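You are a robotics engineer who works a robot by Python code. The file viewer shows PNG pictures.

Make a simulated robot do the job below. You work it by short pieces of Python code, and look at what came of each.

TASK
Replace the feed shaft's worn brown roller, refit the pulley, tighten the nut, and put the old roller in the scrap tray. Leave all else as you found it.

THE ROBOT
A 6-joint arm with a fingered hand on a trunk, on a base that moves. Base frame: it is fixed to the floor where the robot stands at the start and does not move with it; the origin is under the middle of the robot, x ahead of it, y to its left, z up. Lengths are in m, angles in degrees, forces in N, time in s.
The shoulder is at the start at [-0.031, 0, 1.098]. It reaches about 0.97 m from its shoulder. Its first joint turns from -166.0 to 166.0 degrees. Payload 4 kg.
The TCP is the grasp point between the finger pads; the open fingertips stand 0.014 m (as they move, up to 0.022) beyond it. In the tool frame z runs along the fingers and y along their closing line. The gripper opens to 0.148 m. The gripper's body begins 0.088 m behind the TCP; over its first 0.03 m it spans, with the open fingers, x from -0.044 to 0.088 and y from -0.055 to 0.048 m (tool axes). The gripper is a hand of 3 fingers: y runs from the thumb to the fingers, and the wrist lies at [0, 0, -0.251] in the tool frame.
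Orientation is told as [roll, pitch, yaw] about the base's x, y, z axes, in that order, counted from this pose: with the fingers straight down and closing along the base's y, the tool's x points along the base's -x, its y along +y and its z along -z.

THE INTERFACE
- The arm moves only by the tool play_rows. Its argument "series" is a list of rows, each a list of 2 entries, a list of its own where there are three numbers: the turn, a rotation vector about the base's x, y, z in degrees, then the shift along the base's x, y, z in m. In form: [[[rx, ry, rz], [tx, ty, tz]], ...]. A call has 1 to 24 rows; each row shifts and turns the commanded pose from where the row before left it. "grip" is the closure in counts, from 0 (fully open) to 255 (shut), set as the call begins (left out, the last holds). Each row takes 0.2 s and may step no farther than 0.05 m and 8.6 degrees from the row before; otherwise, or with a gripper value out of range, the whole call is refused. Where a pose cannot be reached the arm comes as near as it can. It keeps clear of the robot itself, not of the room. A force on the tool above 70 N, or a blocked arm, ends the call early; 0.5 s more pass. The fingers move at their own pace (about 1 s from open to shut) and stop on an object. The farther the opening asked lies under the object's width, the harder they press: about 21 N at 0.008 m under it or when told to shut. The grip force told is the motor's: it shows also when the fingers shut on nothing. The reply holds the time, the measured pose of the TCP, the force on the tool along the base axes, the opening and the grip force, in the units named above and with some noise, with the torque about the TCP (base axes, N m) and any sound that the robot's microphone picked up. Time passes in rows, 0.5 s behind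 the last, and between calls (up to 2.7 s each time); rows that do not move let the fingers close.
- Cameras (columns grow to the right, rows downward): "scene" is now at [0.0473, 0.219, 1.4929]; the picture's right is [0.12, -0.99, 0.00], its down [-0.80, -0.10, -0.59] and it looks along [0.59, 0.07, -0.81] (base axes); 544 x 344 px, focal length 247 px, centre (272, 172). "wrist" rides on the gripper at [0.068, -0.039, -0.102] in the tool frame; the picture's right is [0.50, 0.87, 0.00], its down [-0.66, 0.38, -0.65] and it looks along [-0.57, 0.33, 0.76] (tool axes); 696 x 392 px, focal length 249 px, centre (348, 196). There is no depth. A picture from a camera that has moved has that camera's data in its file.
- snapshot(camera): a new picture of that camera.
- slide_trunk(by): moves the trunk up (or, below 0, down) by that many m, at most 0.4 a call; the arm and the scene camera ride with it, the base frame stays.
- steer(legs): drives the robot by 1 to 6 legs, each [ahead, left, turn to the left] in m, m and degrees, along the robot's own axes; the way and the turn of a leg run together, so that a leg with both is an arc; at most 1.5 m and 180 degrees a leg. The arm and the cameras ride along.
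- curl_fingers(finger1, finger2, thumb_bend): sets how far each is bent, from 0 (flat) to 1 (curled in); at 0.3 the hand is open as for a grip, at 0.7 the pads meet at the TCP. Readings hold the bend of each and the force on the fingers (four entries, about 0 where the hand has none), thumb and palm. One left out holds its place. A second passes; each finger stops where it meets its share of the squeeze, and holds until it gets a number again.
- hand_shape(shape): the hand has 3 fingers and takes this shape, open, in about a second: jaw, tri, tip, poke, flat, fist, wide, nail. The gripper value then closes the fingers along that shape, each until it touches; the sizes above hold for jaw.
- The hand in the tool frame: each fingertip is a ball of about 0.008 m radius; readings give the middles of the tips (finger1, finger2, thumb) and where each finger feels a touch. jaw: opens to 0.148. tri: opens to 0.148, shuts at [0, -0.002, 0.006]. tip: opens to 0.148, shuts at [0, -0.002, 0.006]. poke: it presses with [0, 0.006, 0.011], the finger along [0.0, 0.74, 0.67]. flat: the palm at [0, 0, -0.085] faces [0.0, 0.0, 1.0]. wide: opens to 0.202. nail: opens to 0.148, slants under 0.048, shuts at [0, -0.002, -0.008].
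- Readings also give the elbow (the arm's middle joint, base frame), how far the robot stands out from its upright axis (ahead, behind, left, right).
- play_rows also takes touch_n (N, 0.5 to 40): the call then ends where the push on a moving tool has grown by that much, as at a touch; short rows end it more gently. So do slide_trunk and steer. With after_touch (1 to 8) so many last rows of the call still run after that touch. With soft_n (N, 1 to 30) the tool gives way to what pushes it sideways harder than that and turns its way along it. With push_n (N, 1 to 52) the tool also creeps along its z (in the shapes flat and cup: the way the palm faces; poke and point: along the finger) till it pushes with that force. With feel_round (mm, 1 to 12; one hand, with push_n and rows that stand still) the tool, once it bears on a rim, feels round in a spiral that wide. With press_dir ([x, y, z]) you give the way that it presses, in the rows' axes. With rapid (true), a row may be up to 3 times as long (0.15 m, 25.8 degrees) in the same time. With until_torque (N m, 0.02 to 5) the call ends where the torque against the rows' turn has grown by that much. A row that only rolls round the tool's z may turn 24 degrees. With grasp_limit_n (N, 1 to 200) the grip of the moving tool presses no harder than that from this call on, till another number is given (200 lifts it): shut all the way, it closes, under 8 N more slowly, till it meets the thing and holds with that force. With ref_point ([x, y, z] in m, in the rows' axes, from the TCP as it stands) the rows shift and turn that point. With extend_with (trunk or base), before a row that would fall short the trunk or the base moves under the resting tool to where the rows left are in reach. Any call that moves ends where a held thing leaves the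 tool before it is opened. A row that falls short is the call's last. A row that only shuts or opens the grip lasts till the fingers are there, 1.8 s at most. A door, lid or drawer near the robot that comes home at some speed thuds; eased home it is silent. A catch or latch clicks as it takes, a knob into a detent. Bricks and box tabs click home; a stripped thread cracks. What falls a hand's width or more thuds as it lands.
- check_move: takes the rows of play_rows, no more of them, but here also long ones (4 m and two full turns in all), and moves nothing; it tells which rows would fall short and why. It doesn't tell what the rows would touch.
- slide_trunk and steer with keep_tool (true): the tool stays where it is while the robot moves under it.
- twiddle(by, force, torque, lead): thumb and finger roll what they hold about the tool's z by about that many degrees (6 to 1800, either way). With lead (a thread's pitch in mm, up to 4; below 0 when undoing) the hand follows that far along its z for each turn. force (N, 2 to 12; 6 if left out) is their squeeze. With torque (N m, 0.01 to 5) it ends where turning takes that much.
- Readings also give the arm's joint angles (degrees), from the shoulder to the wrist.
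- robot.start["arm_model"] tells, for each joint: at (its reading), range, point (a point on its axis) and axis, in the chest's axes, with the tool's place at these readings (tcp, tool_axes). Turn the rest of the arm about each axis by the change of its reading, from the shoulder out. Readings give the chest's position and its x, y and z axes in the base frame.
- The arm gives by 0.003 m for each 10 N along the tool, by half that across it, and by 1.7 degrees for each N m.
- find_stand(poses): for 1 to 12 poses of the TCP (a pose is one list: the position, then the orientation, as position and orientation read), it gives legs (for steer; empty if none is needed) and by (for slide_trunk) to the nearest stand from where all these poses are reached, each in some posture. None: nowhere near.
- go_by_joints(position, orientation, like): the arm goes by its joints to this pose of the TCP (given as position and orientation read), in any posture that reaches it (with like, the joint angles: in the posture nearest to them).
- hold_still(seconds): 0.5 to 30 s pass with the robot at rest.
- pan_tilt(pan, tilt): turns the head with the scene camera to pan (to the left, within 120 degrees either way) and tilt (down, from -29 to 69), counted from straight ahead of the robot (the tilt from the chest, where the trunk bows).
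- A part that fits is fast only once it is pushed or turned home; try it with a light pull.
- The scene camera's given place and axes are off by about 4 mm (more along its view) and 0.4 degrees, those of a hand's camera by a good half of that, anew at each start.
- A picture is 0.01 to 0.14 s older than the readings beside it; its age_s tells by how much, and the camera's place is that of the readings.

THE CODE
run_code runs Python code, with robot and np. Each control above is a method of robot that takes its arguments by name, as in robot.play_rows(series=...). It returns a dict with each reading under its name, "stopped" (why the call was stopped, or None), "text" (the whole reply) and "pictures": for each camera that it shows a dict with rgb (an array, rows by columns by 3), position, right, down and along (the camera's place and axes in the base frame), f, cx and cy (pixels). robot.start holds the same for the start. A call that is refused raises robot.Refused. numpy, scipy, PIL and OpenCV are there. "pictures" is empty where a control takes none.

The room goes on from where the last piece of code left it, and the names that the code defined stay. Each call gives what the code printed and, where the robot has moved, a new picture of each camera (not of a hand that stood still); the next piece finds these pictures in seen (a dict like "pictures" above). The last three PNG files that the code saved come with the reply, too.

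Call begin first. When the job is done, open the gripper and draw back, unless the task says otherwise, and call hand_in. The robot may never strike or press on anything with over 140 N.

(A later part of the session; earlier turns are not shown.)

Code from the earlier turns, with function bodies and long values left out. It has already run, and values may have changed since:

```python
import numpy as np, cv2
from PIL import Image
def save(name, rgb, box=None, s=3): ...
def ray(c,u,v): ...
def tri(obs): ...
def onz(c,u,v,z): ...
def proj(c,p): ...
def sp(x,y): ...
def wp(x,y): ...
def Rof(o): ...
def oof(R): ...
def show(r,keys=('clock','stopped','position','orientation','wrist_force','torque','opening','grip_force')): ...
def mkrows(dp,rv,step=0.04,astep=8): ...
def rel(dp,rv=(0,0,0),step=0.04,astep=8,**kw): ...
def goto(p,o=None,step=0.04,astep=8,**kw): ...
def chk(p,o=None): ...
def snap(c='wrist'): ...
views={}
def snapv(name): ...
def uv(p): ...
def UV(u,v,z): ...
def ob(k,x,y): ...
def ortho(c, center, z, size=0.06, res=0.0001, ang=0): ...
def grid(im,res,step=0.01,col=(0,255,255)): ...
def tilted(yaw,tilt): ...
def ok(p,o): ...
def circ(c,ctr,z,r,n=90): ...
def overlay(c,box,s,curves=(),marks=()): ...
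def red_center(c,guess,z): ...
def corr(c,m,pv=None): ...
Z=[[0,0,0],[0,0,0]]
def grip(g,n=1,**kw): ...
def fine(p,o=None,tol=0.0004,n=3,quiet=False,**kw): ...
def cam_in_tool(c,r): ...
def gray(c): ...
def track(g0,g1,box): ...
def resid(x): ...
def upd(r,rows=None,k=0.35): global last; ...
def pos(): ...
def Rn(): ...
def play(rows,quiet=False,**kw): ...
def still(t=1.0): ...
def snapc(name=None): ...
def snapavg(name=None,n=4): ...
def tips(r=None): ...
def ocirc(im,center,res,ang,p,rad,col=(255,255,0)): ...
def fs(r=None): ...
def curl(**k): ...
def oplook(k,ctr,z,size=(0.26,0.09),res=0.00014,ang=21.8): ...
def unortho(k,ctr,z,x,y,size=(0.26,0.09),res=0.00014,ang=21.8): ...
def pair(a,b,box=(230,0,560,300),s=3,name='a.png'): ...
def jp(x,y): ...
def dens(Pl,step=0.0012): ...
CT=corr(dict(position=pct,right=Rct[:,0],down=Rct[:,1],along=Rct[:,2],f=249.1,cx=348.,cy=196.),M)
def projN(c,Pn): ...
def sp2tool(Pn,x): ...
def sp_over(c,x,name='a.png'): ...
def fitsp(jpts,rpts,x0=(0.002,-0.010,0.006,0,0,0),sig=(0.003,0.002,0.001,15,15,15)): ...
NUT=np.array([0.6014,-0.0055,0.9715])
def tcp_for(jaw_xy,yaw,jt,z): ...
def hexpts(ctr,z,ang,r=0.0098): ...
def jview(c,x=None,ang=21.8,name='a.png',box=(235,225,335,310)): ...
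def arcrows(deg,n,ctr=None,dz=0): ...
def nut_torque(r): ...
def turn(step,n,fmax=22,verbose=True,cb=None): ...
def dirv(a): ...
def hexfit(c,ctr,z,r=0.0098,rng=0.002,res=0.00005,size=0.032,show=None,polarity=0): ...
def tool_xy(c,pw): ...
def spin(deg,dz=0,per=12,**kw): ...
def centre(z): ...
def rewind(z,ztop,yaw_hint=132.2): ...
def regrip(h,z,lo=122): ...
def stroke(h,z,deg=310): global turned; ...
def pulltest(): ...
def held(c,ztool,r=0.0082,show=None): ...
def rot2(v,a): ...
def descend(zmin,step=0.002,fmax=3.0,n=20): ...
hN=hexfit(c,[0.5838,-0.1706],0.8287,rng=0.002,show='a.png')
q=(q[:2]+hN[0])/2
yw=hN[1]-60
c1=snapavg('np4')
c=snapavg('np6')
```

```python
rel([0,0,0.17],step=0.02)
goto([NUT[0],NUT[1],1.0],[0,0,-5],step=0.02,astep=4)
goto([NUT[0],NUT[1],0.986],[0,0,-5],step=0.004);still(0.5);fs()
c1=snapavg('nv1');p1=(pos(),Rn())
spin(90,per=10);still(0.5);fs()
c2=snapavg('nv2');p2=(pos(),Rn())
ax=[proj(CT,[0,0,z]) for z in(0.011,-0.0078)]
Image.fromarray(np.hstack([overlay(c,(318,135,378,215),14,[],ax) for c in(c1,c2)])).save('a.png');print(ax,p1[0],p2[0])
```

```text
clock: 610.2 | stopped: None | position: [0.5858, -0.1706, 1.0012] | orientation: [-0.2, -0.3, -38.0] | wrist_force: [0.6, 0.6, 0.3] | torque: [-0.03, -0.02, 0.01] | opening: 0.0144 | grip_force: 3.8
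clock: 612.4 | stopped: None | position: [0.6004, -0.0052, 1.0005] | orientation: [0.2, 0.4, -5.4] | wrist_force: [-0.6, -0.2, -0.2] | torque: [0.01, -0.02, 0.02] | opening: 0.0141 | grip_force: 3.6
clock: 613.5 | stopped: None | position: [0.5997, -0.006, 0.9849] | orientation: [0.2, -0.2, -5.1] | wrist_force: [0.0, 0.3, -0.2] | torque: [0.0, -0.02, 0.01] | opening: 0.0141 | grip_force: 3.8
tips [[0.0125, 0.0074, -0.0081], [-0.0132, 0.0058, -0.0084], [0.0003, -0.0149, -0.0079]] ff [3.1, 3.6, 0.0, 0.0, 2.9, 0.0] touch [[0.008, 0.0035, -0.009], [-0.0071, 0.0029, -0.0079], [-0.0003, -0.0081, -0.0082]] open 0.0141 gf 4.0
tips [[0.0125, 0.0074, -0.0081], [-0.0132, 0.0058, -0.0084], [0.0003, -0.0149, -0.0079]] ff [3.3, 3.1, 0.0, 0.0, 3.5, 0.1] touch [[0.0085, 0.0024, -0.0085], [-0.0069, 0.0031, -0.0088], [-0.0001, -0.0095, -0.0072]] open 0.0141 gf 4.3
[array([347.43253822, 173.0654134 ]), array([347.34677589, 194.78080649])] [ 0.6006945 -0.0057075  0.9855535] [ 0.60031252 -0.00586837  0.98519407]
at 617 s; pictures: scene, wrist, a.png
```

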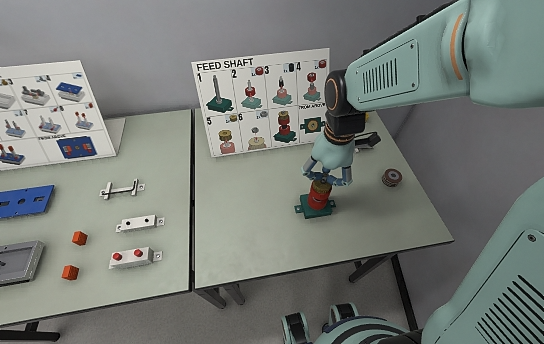

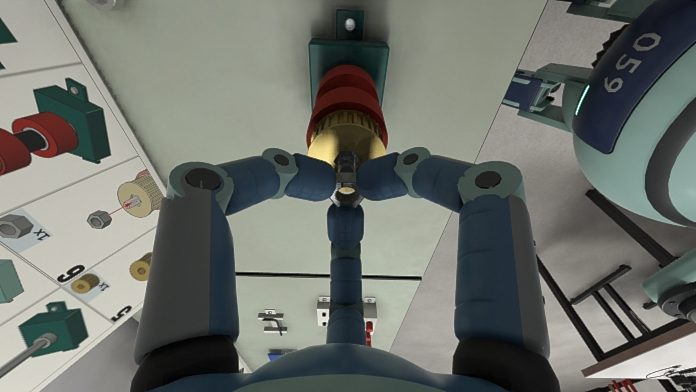

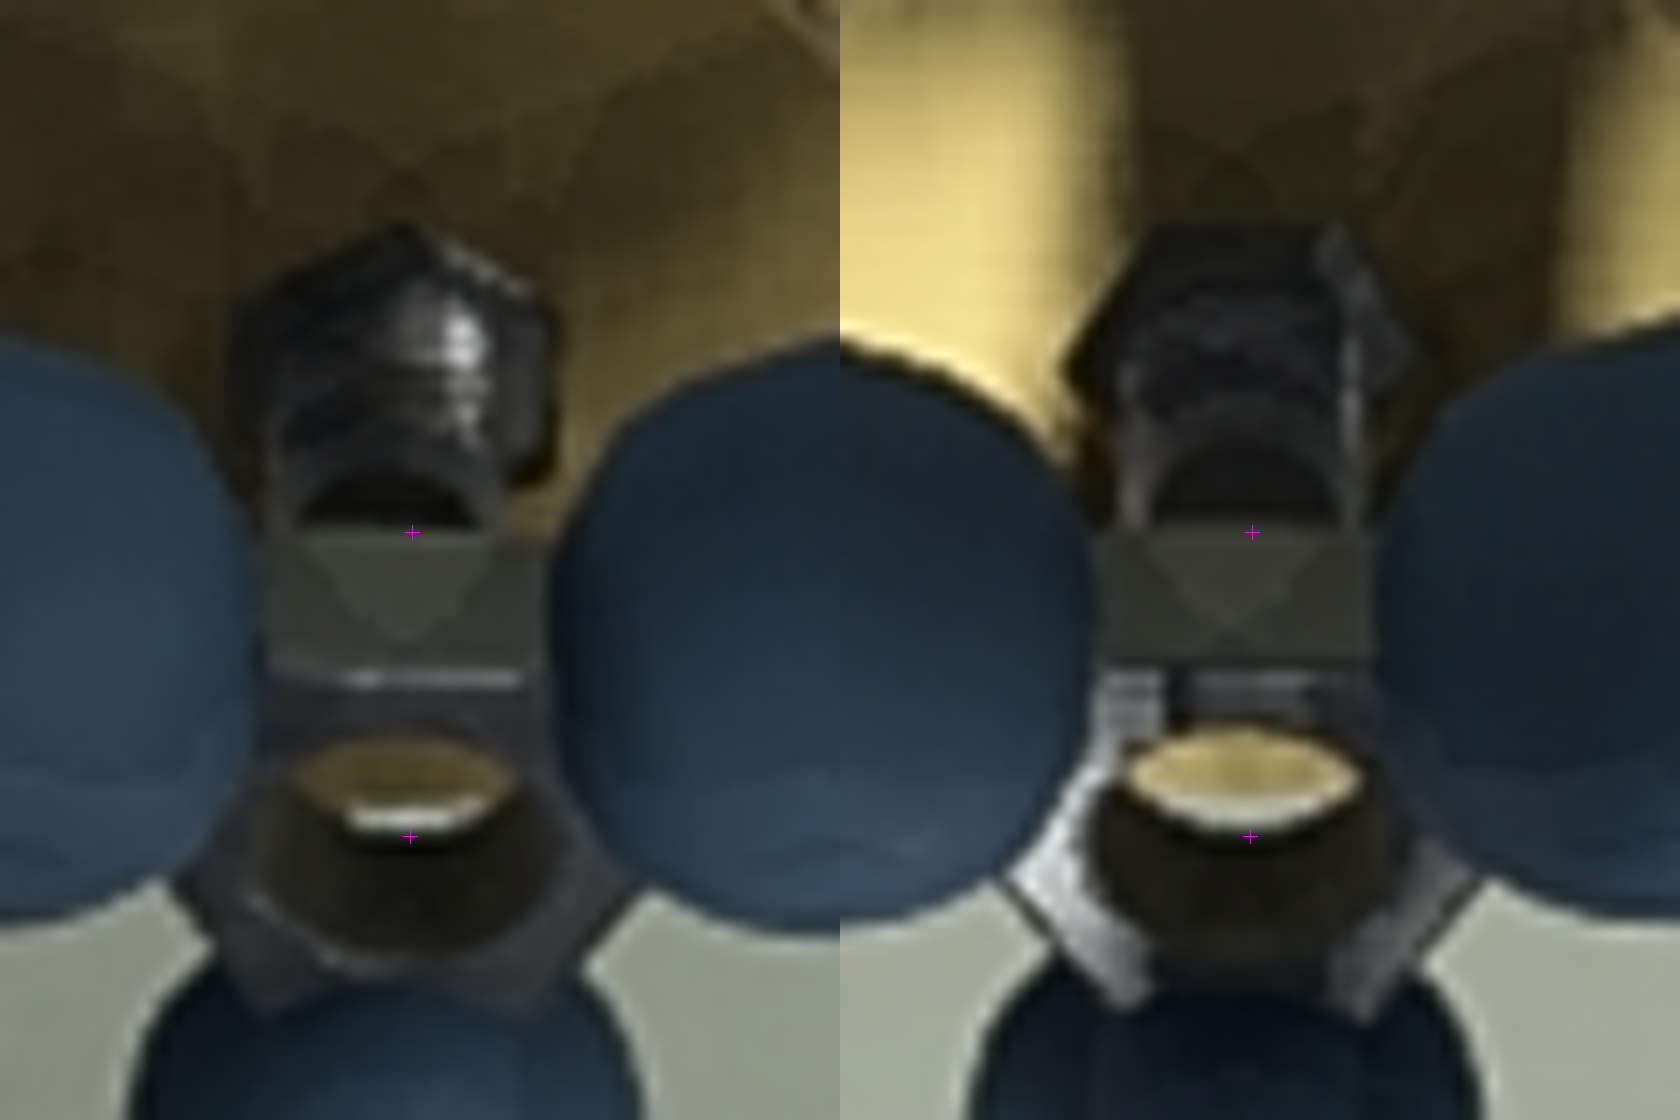

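```python
play([[[0,0,0],[0.0005,-0.0008,-0.005]],Z,Z],quiet=True)
c1=snapavg('nv3');print(pos())
for i in range(14):
    r=play([[[0,0,0],[0,0,-0.001]]]+[Z]*3,quiet=True);f=r['mean force'];print(r['position'],f,r['finger forces'][:5],r['stopped'] or '',r.get('sound',''))
    if f[2]>1.3 or r['stopped']:break
c2=snapavg('nv4')
Image.fromarray(np.hstack([overlay(c,(318,140,378,220),14,[],ax) for c in(c1,c2)])).save('a.png')
```

```text
[ 0.60098314 -0.00639944  0.98012615]
[0.6016, -0.0063, 0.9791] [0.37, -0.41, -0.1] [3.1, 3.4, 0.0, 0.1, 2.9]  
[0.6015, -0.0062, 0.9785] [0.14, 0.21, -0.24] [3.3, 3.5, 0.0, 0.0, 3.2]  
[0.6017, -0.0064, 0.9772] [0.35, 0.1, -0.1] [3.6, 3.3, 0.0, 0.1, 3.4]  
[0.6022, -0.0053, 0.9766] [0.14, 0.18, -0.16] [2.9, 3.2, 0.0, 0.1, 3.2]  
[0.6013, -0.007, 0.9763] [0.27, 0.07, -0.18] [3.0, 3.2, 0.0, 0.1, 3.0]  
[0.6006, -0.0069, 0.9737] [-0.3, 0.14, -0.27] [2.9, 3.3, 0.1, 0.1, 2.9]  
[0.6003, -0.0065, 0.9722] [0.19, 0.12, -0.11] [2.9, 3.2, 0.1, 0.0, 3.0]  
[0.6021, -0.007, 0.9731] [0.16, 0.43, 0.23] [2.8, 3.5, 0.1, 0.0, 3.1]  
[0.6017, -0.0069, 0.9716] [0.03, 0.34, -0.13] [2.9, 3.6, 0.1, 0.0, 3.0]  
[0.6017, -0.0069, 0.9701] [0.08, 1.22, 0.16] [2.6, 3.2, 0.0, 0.0, 2.9]  
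[0.6016, -0.0063, 0.9706] [-0.06, 1.1, -0.5] [2.1, 2.8, 0.0, 0.1, 2.6]  
[0.6016, -0.0062, 0.9701] [0.55, 0.39, 1.3] [2.4, 3.0, 0.0, 0.0, 2.9]  
[0.6026, -0.0059, 0.9681] [-0.26, 1.71, 2.87] [3.3, 3.7, 0.1, 0.0, 3.4]
at 629 s; pictures: scene, wrist, a.png
```

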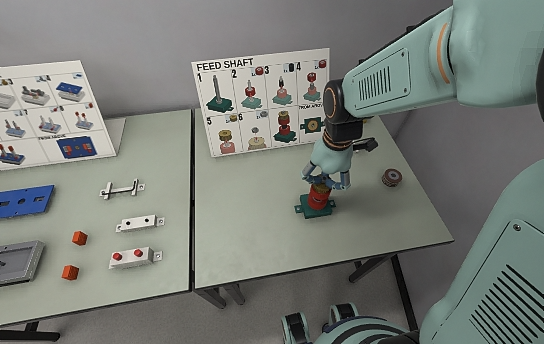

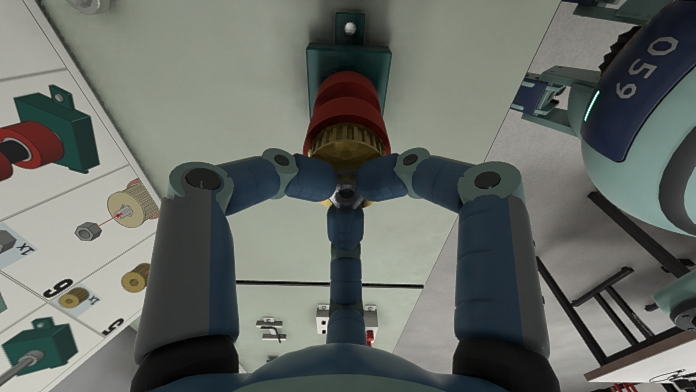

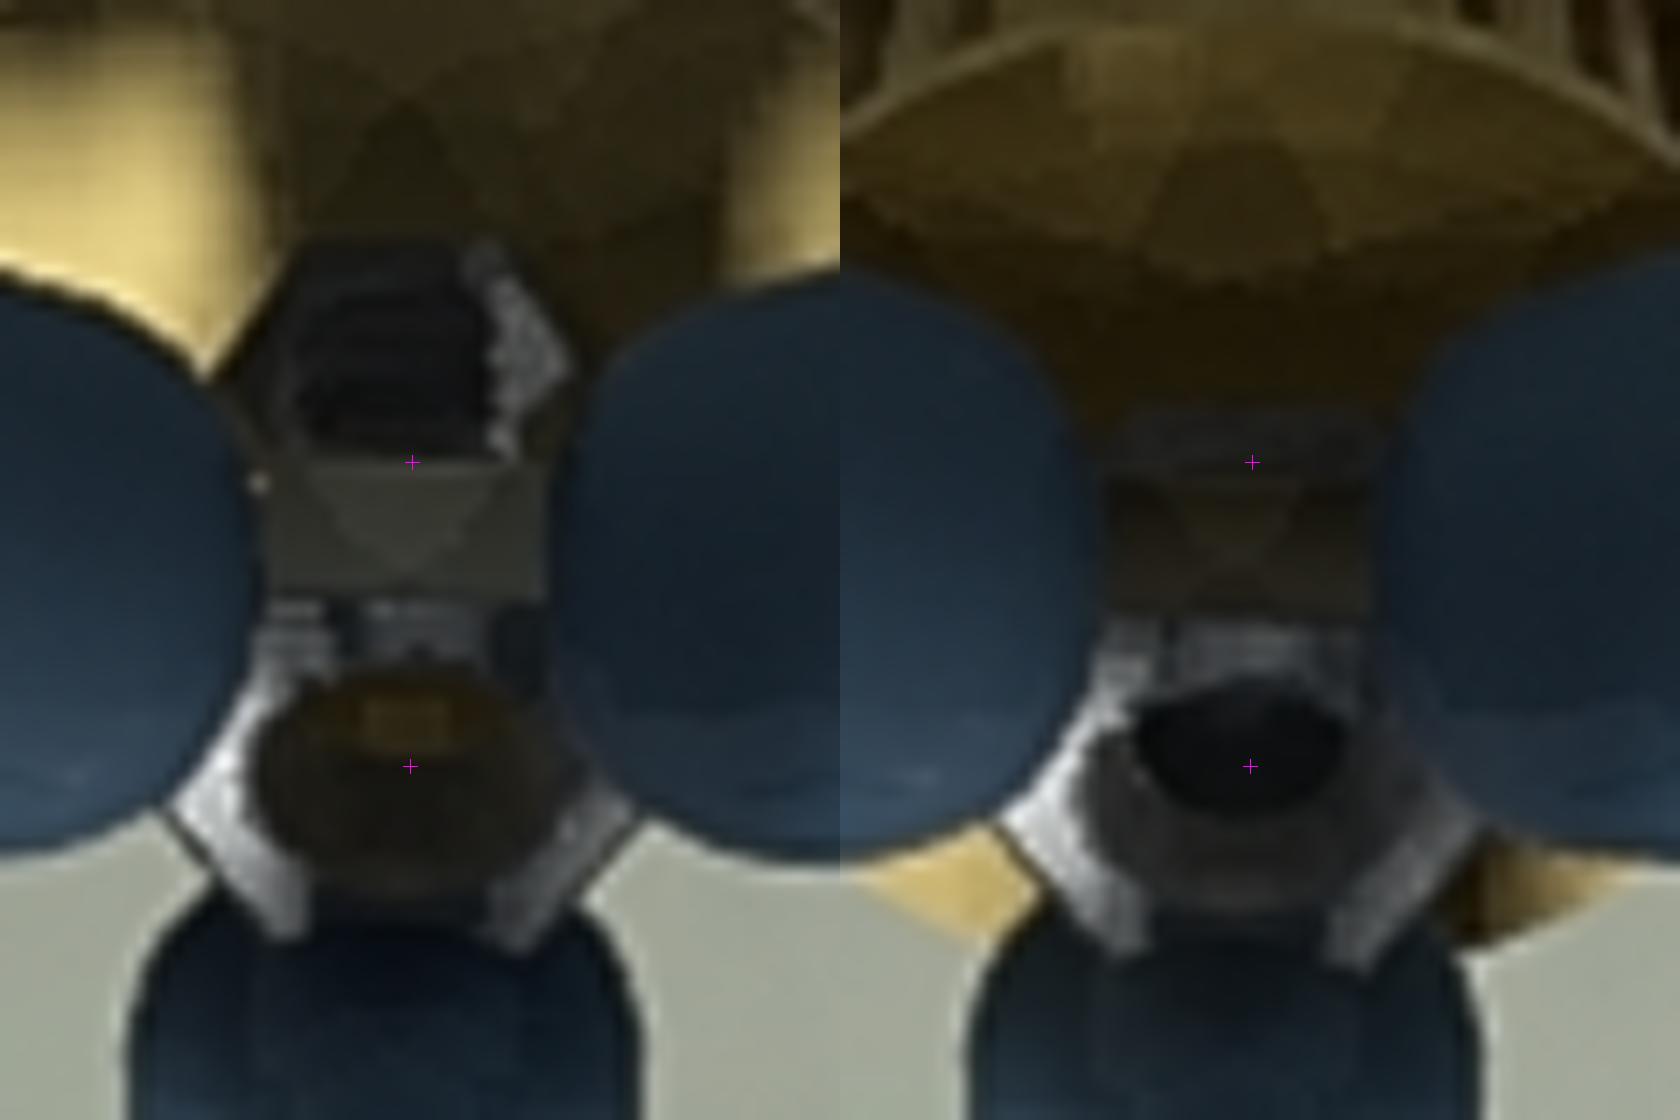

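```python
play([[[0,0,0],[0,0.0005,0]]],quiet=True)
for i in range(3):
    r=spin(-102,-0.0004,per=10);r=still(0.5);print(r['position'],r['orientation'],r['mean force'],r['torque'],r['finger forces'][:5],r.get('sound',''))
c1=snapavg('nv5')
f=pulltest()
c2=snapavg('nv6')
Image.fromarray(np.hstack([overlay(c,(318,140,378,220),14,[],ax) for c in(c1,c2)])).save('a.png')
```

```text
[0.6017, -0.0055, 0.9683] [0.0, 0.0, -17.2] [2.76, 0.52, 2.04] [-0.01, 0.01, 0.02] [2.4, 4.6, 0.0, 0.0, 2.3] 
[0.6019, -0.006, 0.968] [0.0, 0.0, -119.0] [0.88, 0.22, 0.2] [-0.01, 0.0, 0.03] [2.8, 3.5, 0.0, 0.0, 2.7] 
[0.6017, -0.0057, 0.9678] [0.2, -0.1, 139.1] [-0.33, 0.61, -0.15] [-0.02, 0.03, -0.01] [2.2, 2.8, 0.0, 0.0, 2.5] 
 pull 1 mm [0.05, 0.0, -1.8] [0.6017, -0.0057, 0.9683] [2.1, 0.0, 2.4]
at 640 s; pictures: scene, wrist, a.png
```

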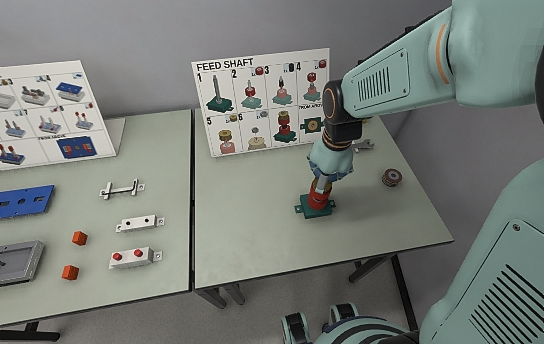

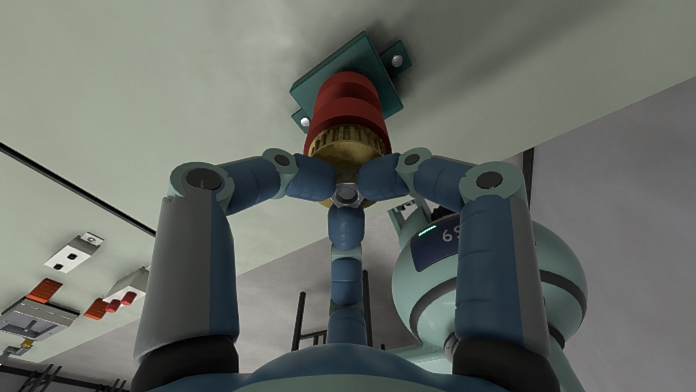

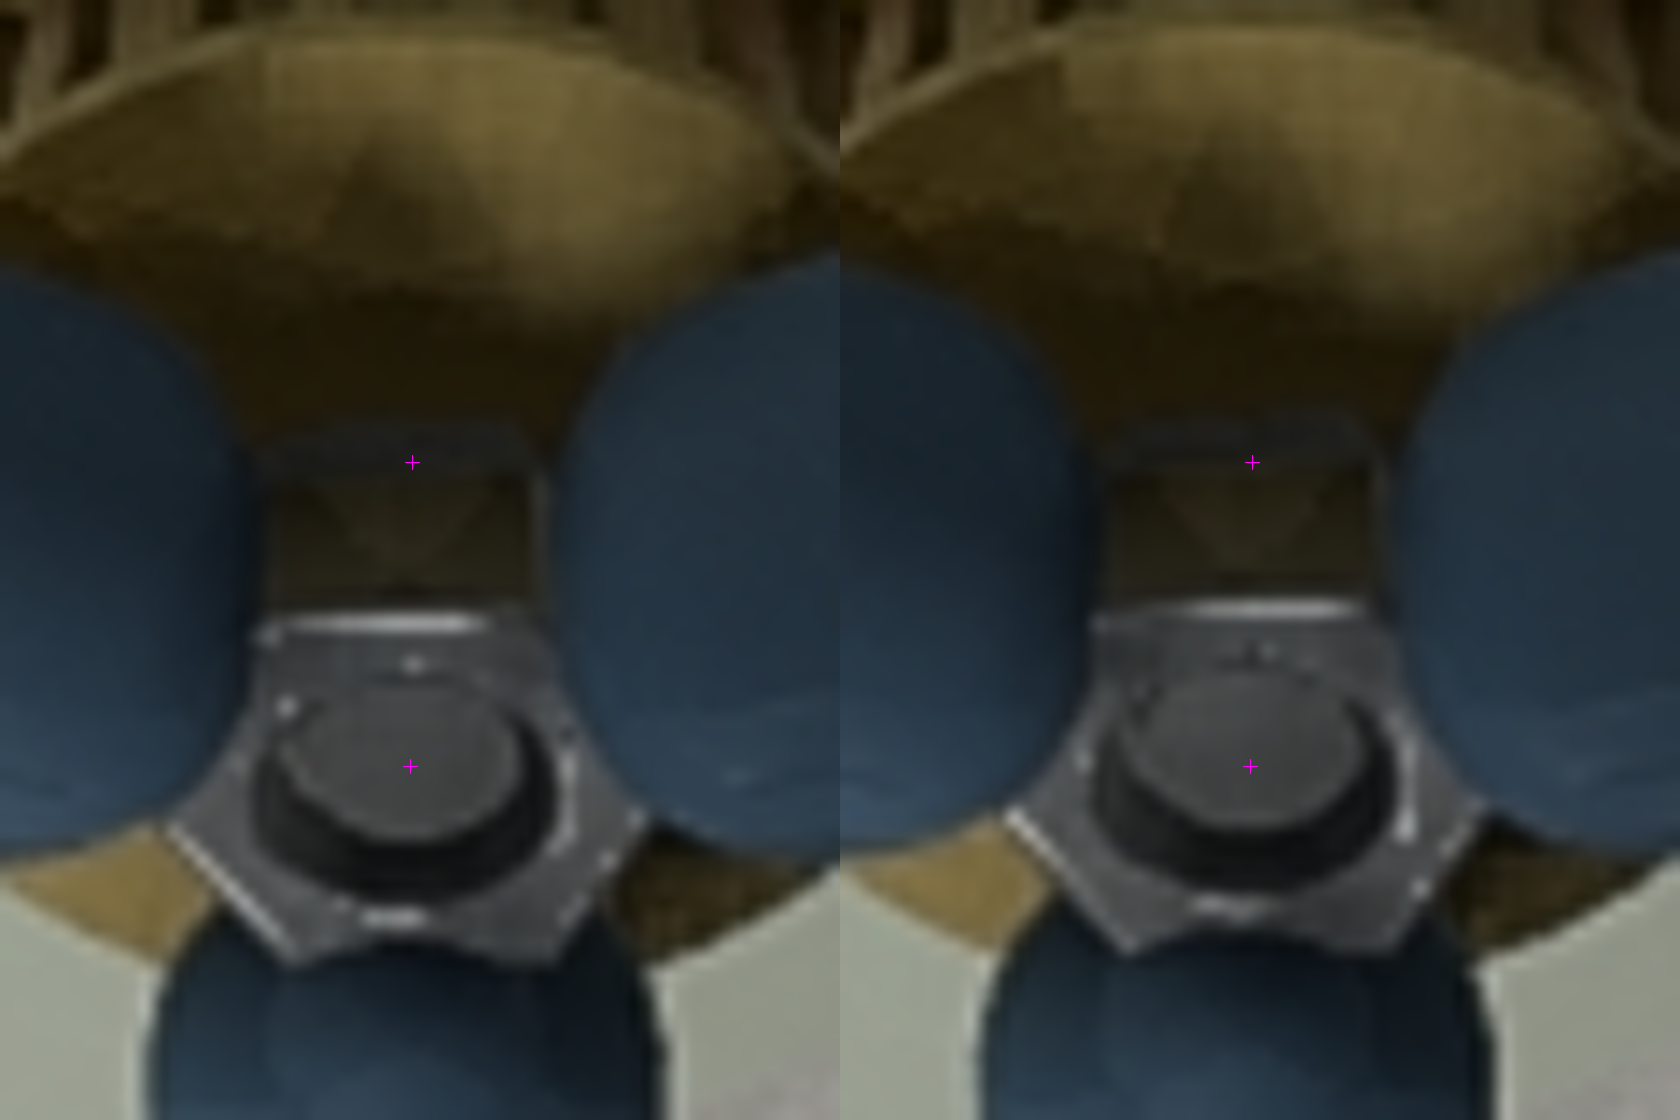

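```python
tin=300.
def rewind_cw(ztop):
    r=grip(203,3);play([[[0,0,0],[0,0,0.002]]],quiet=True)
    y=oof(Rn())[2];y=y-360 if y>110 else y
    spin(85-y,per=22);still(0.5)
    c=snapavg('nn',3);h=hexfit(c,NUT,ztop,show='b.png');print(' hex',h[0].round(4),round(h[1],1),round(h[2],4),'pos',pos().round(4));return h
def stroke_cw(h,z,dz,parts=3,deg=None):
    yaw=regrip(h,z,lo=42);deg=deg or yaw+232
    for i in range(parts):
        r=spin(-deg/parts,dz/parts,per=10);r=still(0.5);print('  ',r['position'],r['orientation'][2],r['mean force'],r['torque'],r['finger forces'][:5],r.get('sound',''),r['stopped'] or '')
    return deg
ims=[]
h=rewind_cw(0.9770);ims.append(overlay(views['nn'],(308,150,388,230),8))
tin+=stroke_cw(h,0.9660,-0.0012)
h=rewind_cw(0.9755);ims.append(overlay(views['nn'],(308,150,388,230),8))
tin+=stroke_cw(h,0.9650,-0.0010)
h=rewind_cw(0.9740);ims.append(overlay(views['nn'],(308,150,388,230),8))
Image.fromarray(np.hstack(ims)).save('a.png');print(tin)
```

```text
hex [ 0.601  -0.0036] 22.2 0.0095 pos [ 0.6023 -0.006   0.9696]
 grip [0.6011, -0.0042, 0.9659] [-0.06, 0.34, 0.13] [[0.0128, 0.0063, -0.0081], [-0.012, 0.0067, -0.0085], [-0.0005, -0.0162, -0.0078]] [1.8, 2.9, 0.0, 0.0, 2.0, 0.1]
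   [0.6015, -0.0043, 0.9661] -23.2 [3.57, 0.93, 0.08] [-0.01, 0.02, -0.01] [2.2, 4.7, 0.0, 0.0, 2.9]  
   [0.6001, -0.0068, 0.9664] -127.9 [2.1, -1.79, 0.1] [0.03, 0.0, 0.03] [3.3, 4.5, 0.0, 0.1, 1.8]  
   [0.6013, -0.0058, 0.9664] 127.8 [0.0, -0.2, -0.28] [0.0, 0.01, 0.02] [2.5, 3.1, 0.1, 0.0, 2.2]  
 hex [ 0.6007 -0.0052] 12.9 0.0095 pos [ 0.6007 -0.0051  0.9687]
 grip [0.6007, -0.0062, 0.9641] [0.34, 0.41, 0.17] [[0.0132, 0.007, -0.0086], [-0.0128, 0.0071, -0.0075], [-0.0009, -0.0158, -0.0082]] [2.6, 3.9, 0.0, 0.0, 3.0, 0.1]
   [0.602, -0.0063, 0.9644] -28.9 [0.22, 0.13, 0.04] [0.01, 0.01, 0.02] [2.3, 3.3, 0.0, 0.1, 2.2]  
   [0.6014, -0.0062, 0.964] -130.6 [2.72, 0.65, -0.26] [0.03, 0.02, 0.03] [4.0, 3.5, 0.0, 0.0, 2.4]  
   [0.6019, -0.0064, 0.9645] 127.8 [0.1, -0.09, -0.19] [0.0, -0.02, 0.01] [3.1, 2.8, 0.0, 0.0, 3.0]  
 hex [ 0.5999 -0.0048] 13.3 0.0096 pos [ 0.6013 -0.0057  0.967 ]
919.0947397533141
at 682 s; pictures: scene, wrist, b.png, a.png
```

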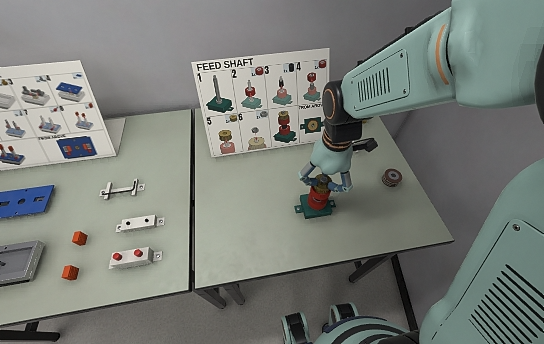

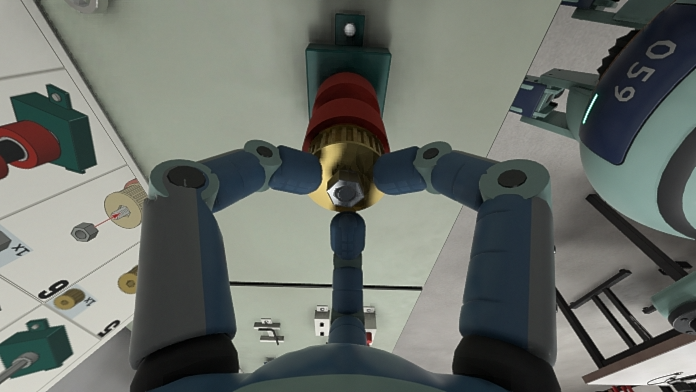

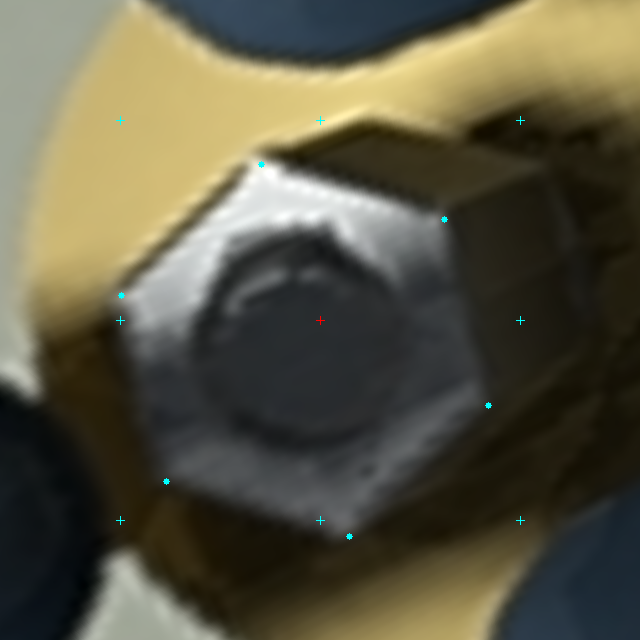

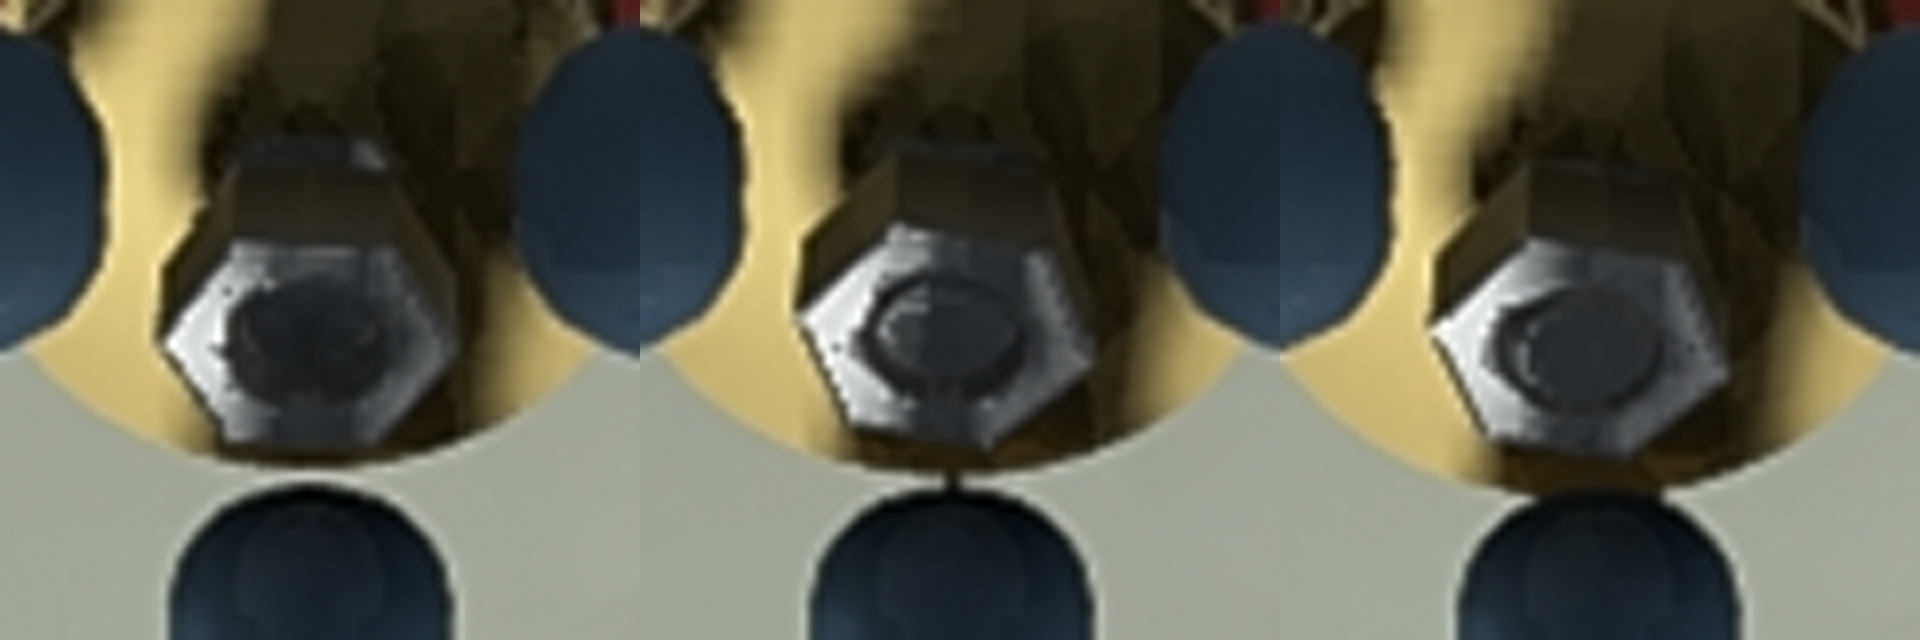

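```python
tin+=stroke_cw(h,0.9637,-0.0004)
h=rewind_cw(0.9728);im0=overlay(views['nn'],(318,160,378,220),8)
yaw=42+(h[1]-42)%60
goto([NUT[0],NUT[1],0.966],[0,0,yaw],step=0.002,quiet=True);grip(211,3)
r=goto([NUT[0],NUT[1],0.9615],[0,0,yaw],step=0.001,touch_n=2)
r=play([Z]*4,push_n=3,quiet=True);r=play([Z]*6,grip=255,grasp_limit_n=4,push_n=2);fs()
ims=[im0]
for i in range(7):
    r=spin(-38,0,per=8);r=still(0.5);print('  ',r['position'],r['orientation'][2],r['mean force'],r['torque'],r['finger forces'][:5],r['fingertips'],r['stopped'] or '')
    ims.append(overlay(snapavg('nn',2),(318,160,378,220),8))
    if r['torque'][2]>0.07 or abs(r['mean force'][2])>4: break
while len(ims)<8: ims.append(ims[0]*0)
Image.fromarray(np.vstack([np.hstack(ims[:4]),np.hstack(ims[4:])])).save('a.png')
```

```text
grip [0.6016, -0.0057, 0.9629] [-0.05, 0.46, 0.08] [[0.0121, 0.0068, -0.0081], [-0.0116, 0.0077, -0.0077], [0.0001, -0.0152, -0.0077]] [3.2, 3.8, 0.0, 0.1, 3.5, 0.1]
   [0.6019, -0.0054, 0.963] -28.4 [0.69, 0.21, -0.23] [-0.01, -0.01, 0.0] [2.4, 3.1, 0.0, 0.0, 2.7]  
   [0.6014, -0.0056, 0.9622] -130.4 [2.49, -0.06, 0.19] [0.0, 0.01, -0.01] [4.4, 4.1, 0.0, 0.1, 2.1]  
   [0.6013, -0.0058, 0.9622] 128.0 [-0.06, -0.27, -0.16] [0.02, 0.04, 0.03] [2.8, 2.8, 0.0, 0.1, 2.0]  
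 hex [ 0.6004 -0.0038] 12.1 0.0096 pos [ 0.6016 -0.0054  0.965 ]
clock: 703.2 | stopped: None | position: [0.6013, -0.0052, 0.9617] | orientation: [-0.2, -0.3, 71.9] | wrist_force: [0.6, 0.1, 1.9] | torque: [-0.05, 0.0, 0.04] | opening: 0.0248 | grip_force: 0.0
clock: 705.8 | stopped: None | position: [0.6008, -0.0054, 0.9613] | orientation: [-0.2, -0.3, 71.9] | wrist_force: [0.7, -0.6, 1.8] | torque: [-0.02, 0.01, -0.01] | opening: 0.0148 | grip_force: 4.1
tips [[0.0123, 0.0073, -0.0088], [-0.0124, 0.007, -0.0086], [0.0004, -0.0163, -0.009]] ff [3.3, 2.9, 0.0, 0.1, 3.8, 0.0] touch [[0.0079, 0.0056, -0.0072], [-0.0065, 0.0037, -0.008], [-0.0003, -0.0094, -0.0083]] open 0.0148 gf 4.1
   [0.6015, -0.0044, 0.9608] 34.1 [2.82, 0.09, 2.52] [0.01, -0.02, 0.06] [2.4, 4.6, 0.0, 0.0, 4.5] [[0.0119, 0.0084, -0.0093], [-0.0125, 0.0074, -0.0091], [0.0004, -0.0163, -0.009]] 
   [0.6013, -0.0047, 0.9609] -4.0 [1.98, 0.4, 3.47] [0.01, -0.02, 0.05] [3.1, 6.4, 0.0, 0.0, 2.8] [[0.0119, 0.0084, -0.0093], [-0.0133, 0.0082, -0.0098], [-0.0002, -0.015, -0.0089]] 
   [0.6014, -0.0045, 0.9609] -42.0 [2.26, 1.12, 3.06] [0.01, 0.03, 0.03] [3.9, 6.9, 0.1, 0.0, 2.2] [[0.0119, 0.0084, -0.0093], [-0.0133, 0.0091, -0.009], [-0.0002, -0.015, -0.0089]] 
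   [0.6018, -0.0043, 0.9611] -80.0 [3.52, 0.23, 3.11] [-0.05, -0.05, 0.04] [3.9, 7.4, 0.0, 0.0, 1.7] [[0.0119, 0.0084, -0.0093], [-0.0128, 0.0094, -0.0079], [-0.0002, -0.015, -0.0089]] 
   [0.6022, -0.0046, 0.9609] -118.0 [3.26, -0.05, 2.74] [0.03, 0.01, 0.04] [5.8, 5.6, 0.0, 0.0, 1.7] [[0.0119, 0.0084, -0.0093], [-0.0121, 0.0082, -0.0095], [-0.0002, -0.015, -0.0089]] 
   [0.6017, -0.0048, 0.961] -156.0 [1.33, -0.27, 3.69] [-0.03, 0.01, 0.11] [5.8, 7.0, 0.0, 0.1, 3.5] [[0.0142, 0.0075, -0.0094], [-0.0129, 0.0093, -0.0085], [-0.0002, -0.015, -0.0089]]
at 717 s; pictures: scene, wrist, b.png, a.png
```

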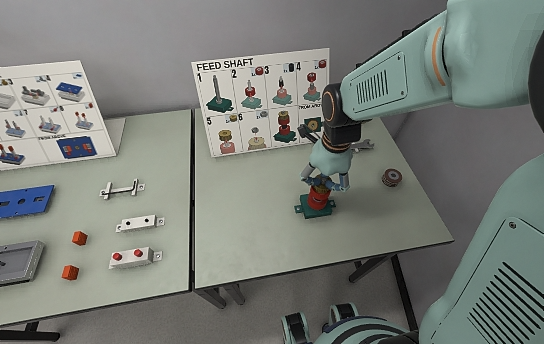

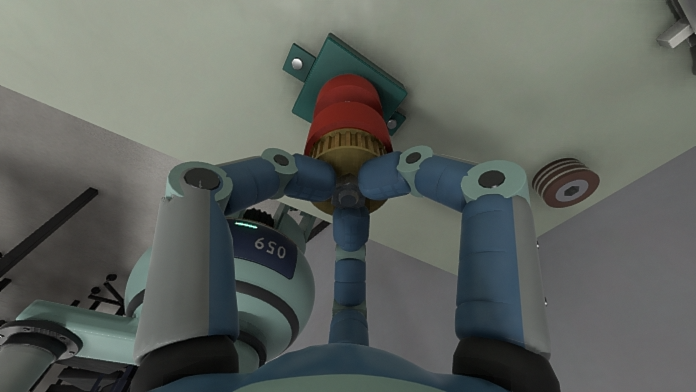

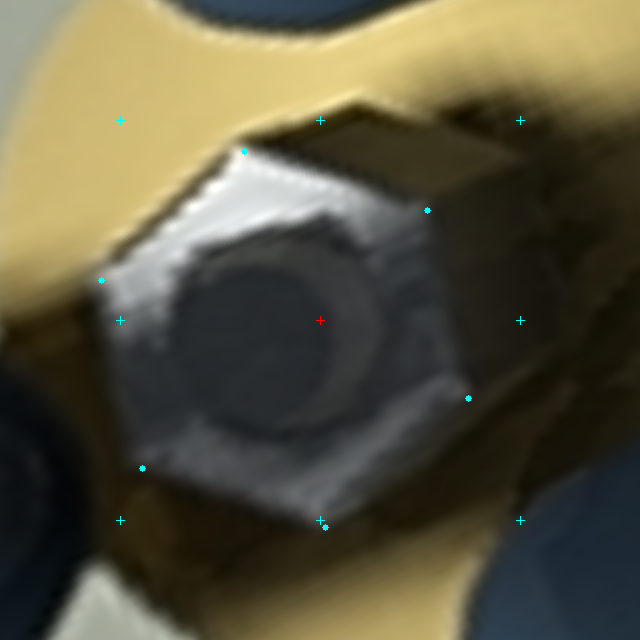

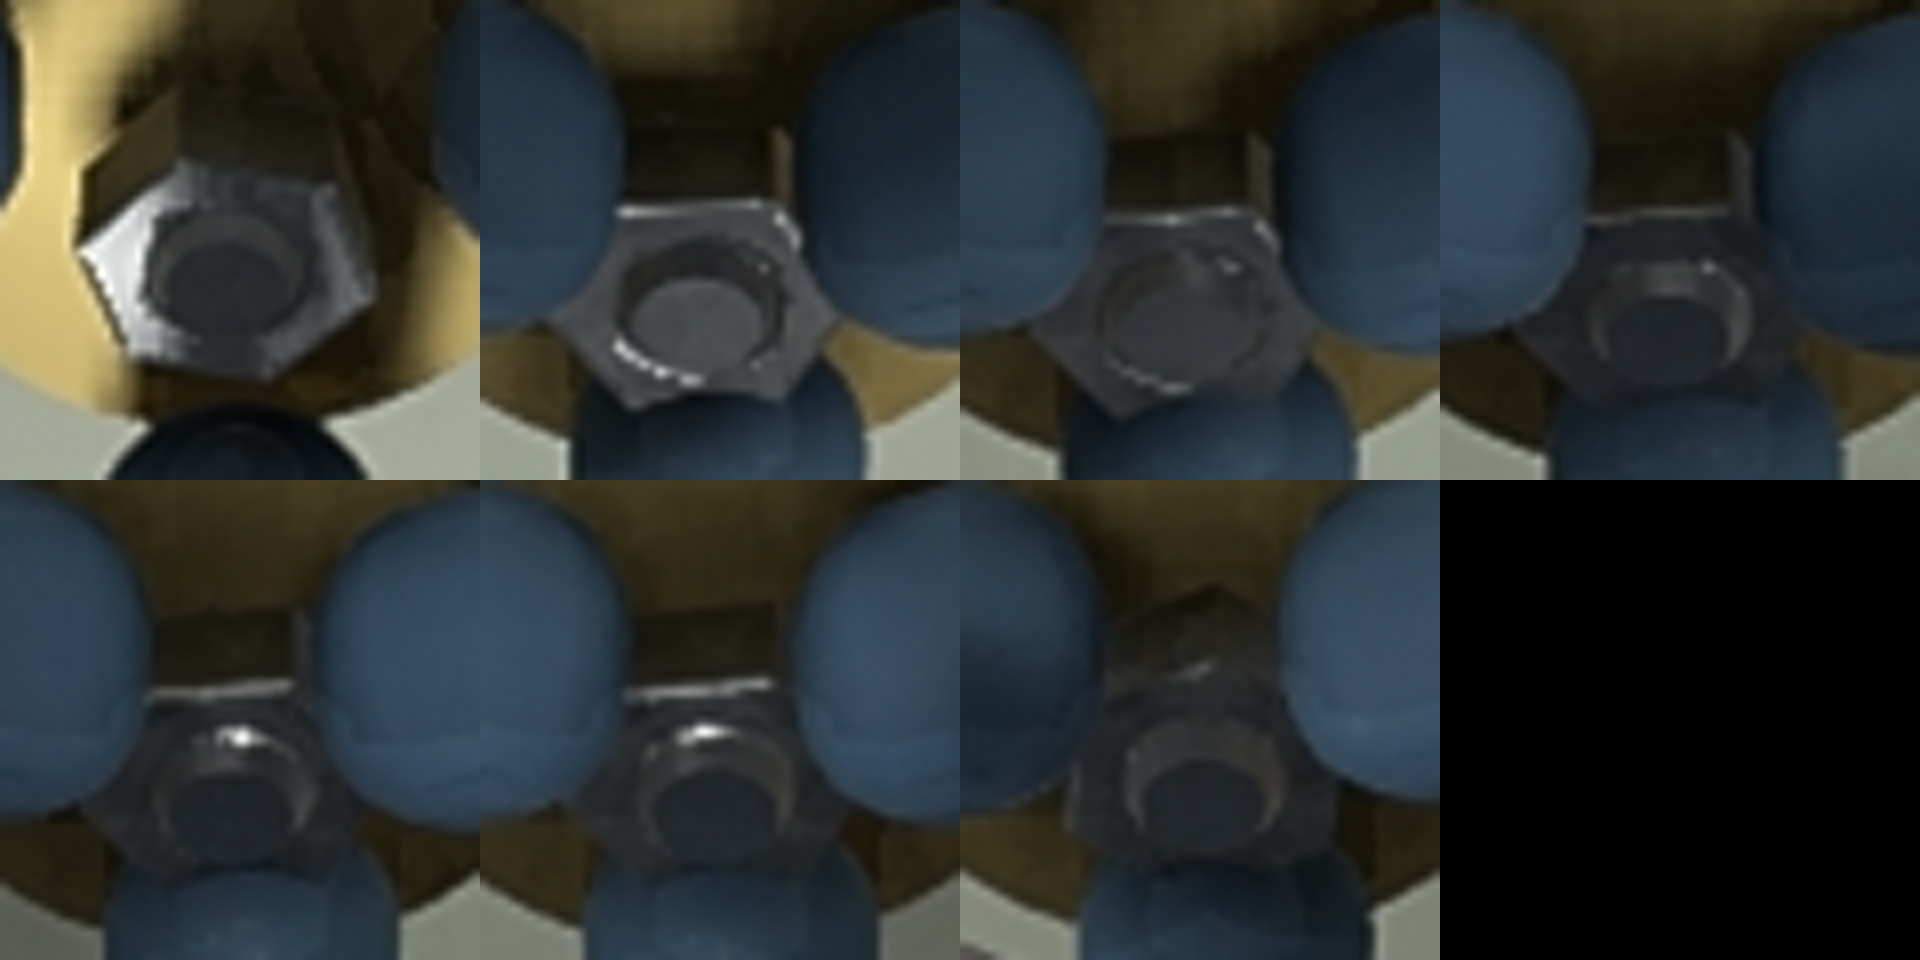

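```python
import inspect
grip(203,3)
rel([0,0,0.025],step=0.005)
print(pos(), oof(Rn()))
c=snapavg('t0')
print(hexfit(c,NUT,0.9717))
```

```text
clock: 719.3 | stopped: stopped in row 2: the held thing left the tool; the commanded pose is now the measured one | position: [0.6012, -0.0047, 0.9613] | orientation: [0.0, 0.2, -155.9] | wrist_force: [-0.4, 0.6, 2.7] | torque: [0.0, 0.0, -0.03] | opening: 0.0295 | grip_force: 0.2
[ 0.6012 -0.0047  0.9613] [-1.27222187e-14  2.00000000e-01 -1.55900000e+02]
(array([ 0.60051511, -0.00765232]), np.float64(48.9222115504848), np.float64(0.009940954717027444))
at 719 s; pictures: scene, wrist
```

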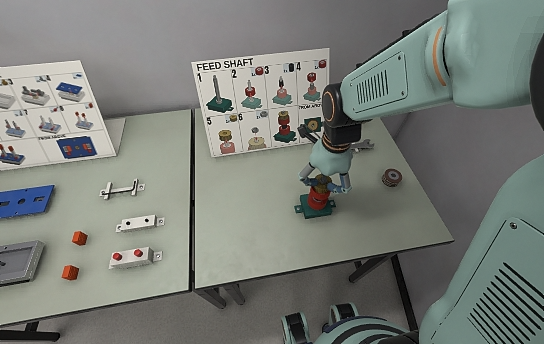

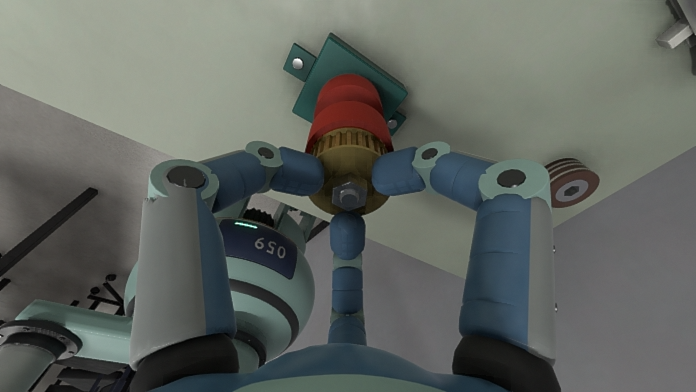

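```python
grip(195,3)
rel([0,0,0.025],step=0.005)
print(pos(), oof(Rn()))
c=snapavg('t0')
print(hexfit(c,NUT,0.9717,show='b.png'))
save('a.png',c['rgb'],(290,130,410,250),7)
```

```text
clock: 722.0 | stopped: None | position: [0.6013, -0.0053, 0.9869] | orientation: [0.0, 0.2, -155.9] | wrist_force: [-0.3, 0.0, -0.4] | torque: [-0.02, -0.01, 0.02] | opening: 0.0346 | grip_force: 0.1
[ 0.601261 -0.005001  0.986575] [-1.27222187e-14  2.00000000e-01 -1.55900000e+02]
(array([ 0.60110077, -0.00695834]), np.float64(48.93899056037972), np.float64(0.009946821291884482))
at 722 s; pictures: scene, wrist, b.png, a.png
```

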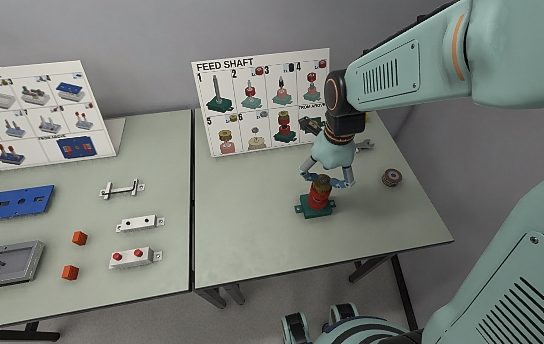

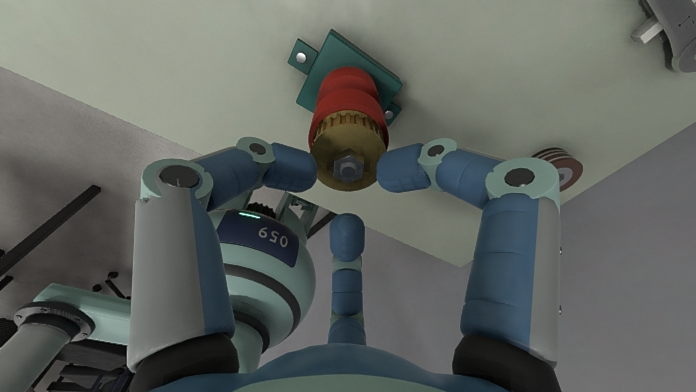

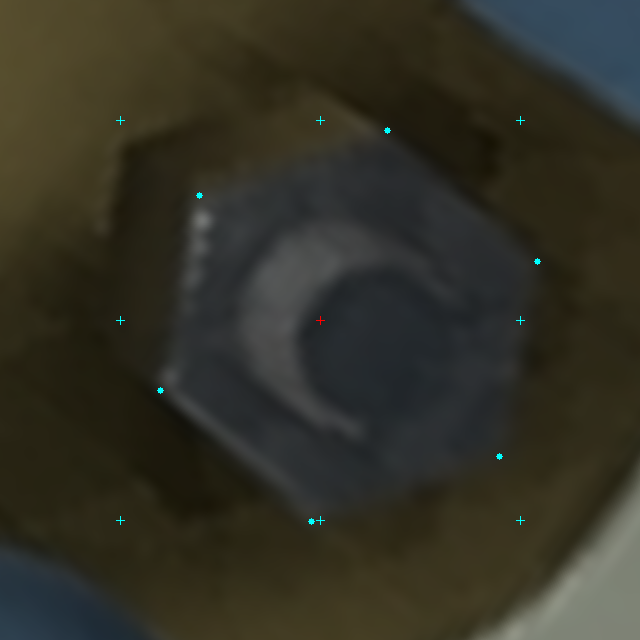

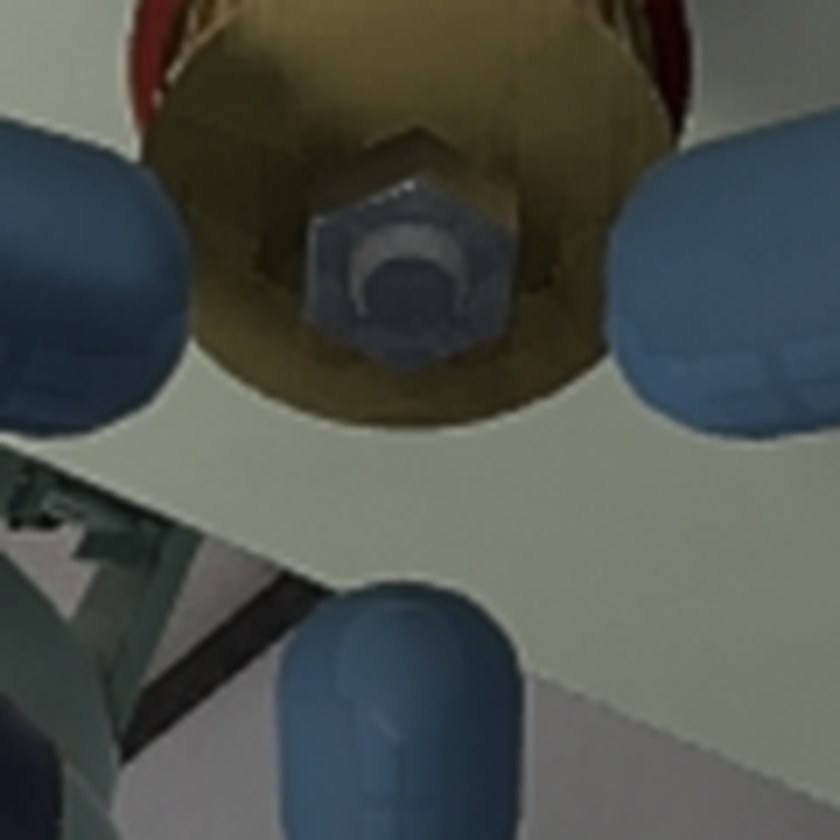

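```python
print(list(views.keys()))
for k in ('n20','y0','n1'):
    v=views[k]; print(k,{kk:(np.round(vv,4) if kk!='rgb' and not isinstance(vv,(str,dict,list)) else (vv if kk!='rgb' else None)) for kk,vv in v.items()})
rel([0,0,0.02],step=0.01)
```

```text
['y0', 'y-60', 'y-120', 'y-180', 'y-240', 'sp0', 'sp1', 'sp2', 'sp3', 'sp4', 'side1', 'n20', 'n-40', 'n-100', 'n-160', 'W1', 'W2', 'W0', 'low1', 'low2', 'ringA', 'jawA', 'spg0', 'spg1', 'spg2', 'spg3', 'spg4', 'spg5', 'spg6', 'spg7', 'spg8', 'sp9', 'sp10', 'rg0', 'rg1', 'sp11', 'sp12', 'g20', 'g21', 'g22', 'g23', 'g24', 'g25', 'g26', 'g27', 'g30', 'g31', 'g32', 'g33', 'j0', 'j1', 'j2', 'j3', 'j4', 'r0', 'r1', 'r2', 'n0', 'n1', 'n2', 'n3', 'n4', 'n5', 'n6', 'n7', 'n8', 'nn', 'nl', 'nf', 'np0', 'np1', 'p0', 'p1', 'p2', 'p3', 'b0', 'b1', 'b2', 'b3', 's0', 'ro0', 'ro1', 'ro2', 'ro3', 'ro4', 'ro5', 'p4', 'p5', 'p6', 'np2', 'np3', 'np4', 'np5', 'np6', 'nv1', 'nv2', 'nv3', 'nv4', 'nv5', 'nv6', 't0']
n20 {'position': array([ 0.5516, -0.0659,  1.1015]), 'right': array([-0.7658,  0.643 ,  0.0099]), 'down': array([0.4908, 0.5744, 0.6551]), 'along': array([ 0.4155,  0.5066, -0.7555]), 'f': np.float64(249.1), 'cx': np.float64(348.0), 'cy': np.float64(196.0), 'age_s': np.float64(0.037), 'rgb': None}
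y0 {'position': array([ 0.5319, -0.0426,  1.1021]), 'right': array([-0.5012,  0.8654, -0.0012]), 'down': array([0.6512, 0.378 , 0.658 ]), 'along': array([ 0.5699,  0.329 , -0.7529]), 'f': np.float64(249.1), 'cx': np.float64(348.0), 'cy': np.float64(196.0), 'age_s': np.float64(0.032), 'rgb': None}
n1 {'position': array([ 0.6793, -0.0297,  1.0838]), 'right': array([-0.3039, -0.9527, -0.0034]), 'down': array([-0.721 ,  0.2276,  0.6544]), 'along': array([-0.6227,  0.2013, -0.7561]), 'f': np.float64(249.0505), 'cx': np.float64(348.0), 'cy': np.float64(196.0), 'age_s': np.float64(0.016), 'rgb': None}
clock: 722.8 | stopped: None | position: [0.5997, -0.0049, 1.0052] | orientation: [0.0, 0.2, -155.9] | wrist_force: [0.7, -0.2, 0.3] | torque: [0.02, 0.01, 0.02] | opening: 0.0346 | grip_force: 0.0
at 723 s; pictures: scene, wrist
```

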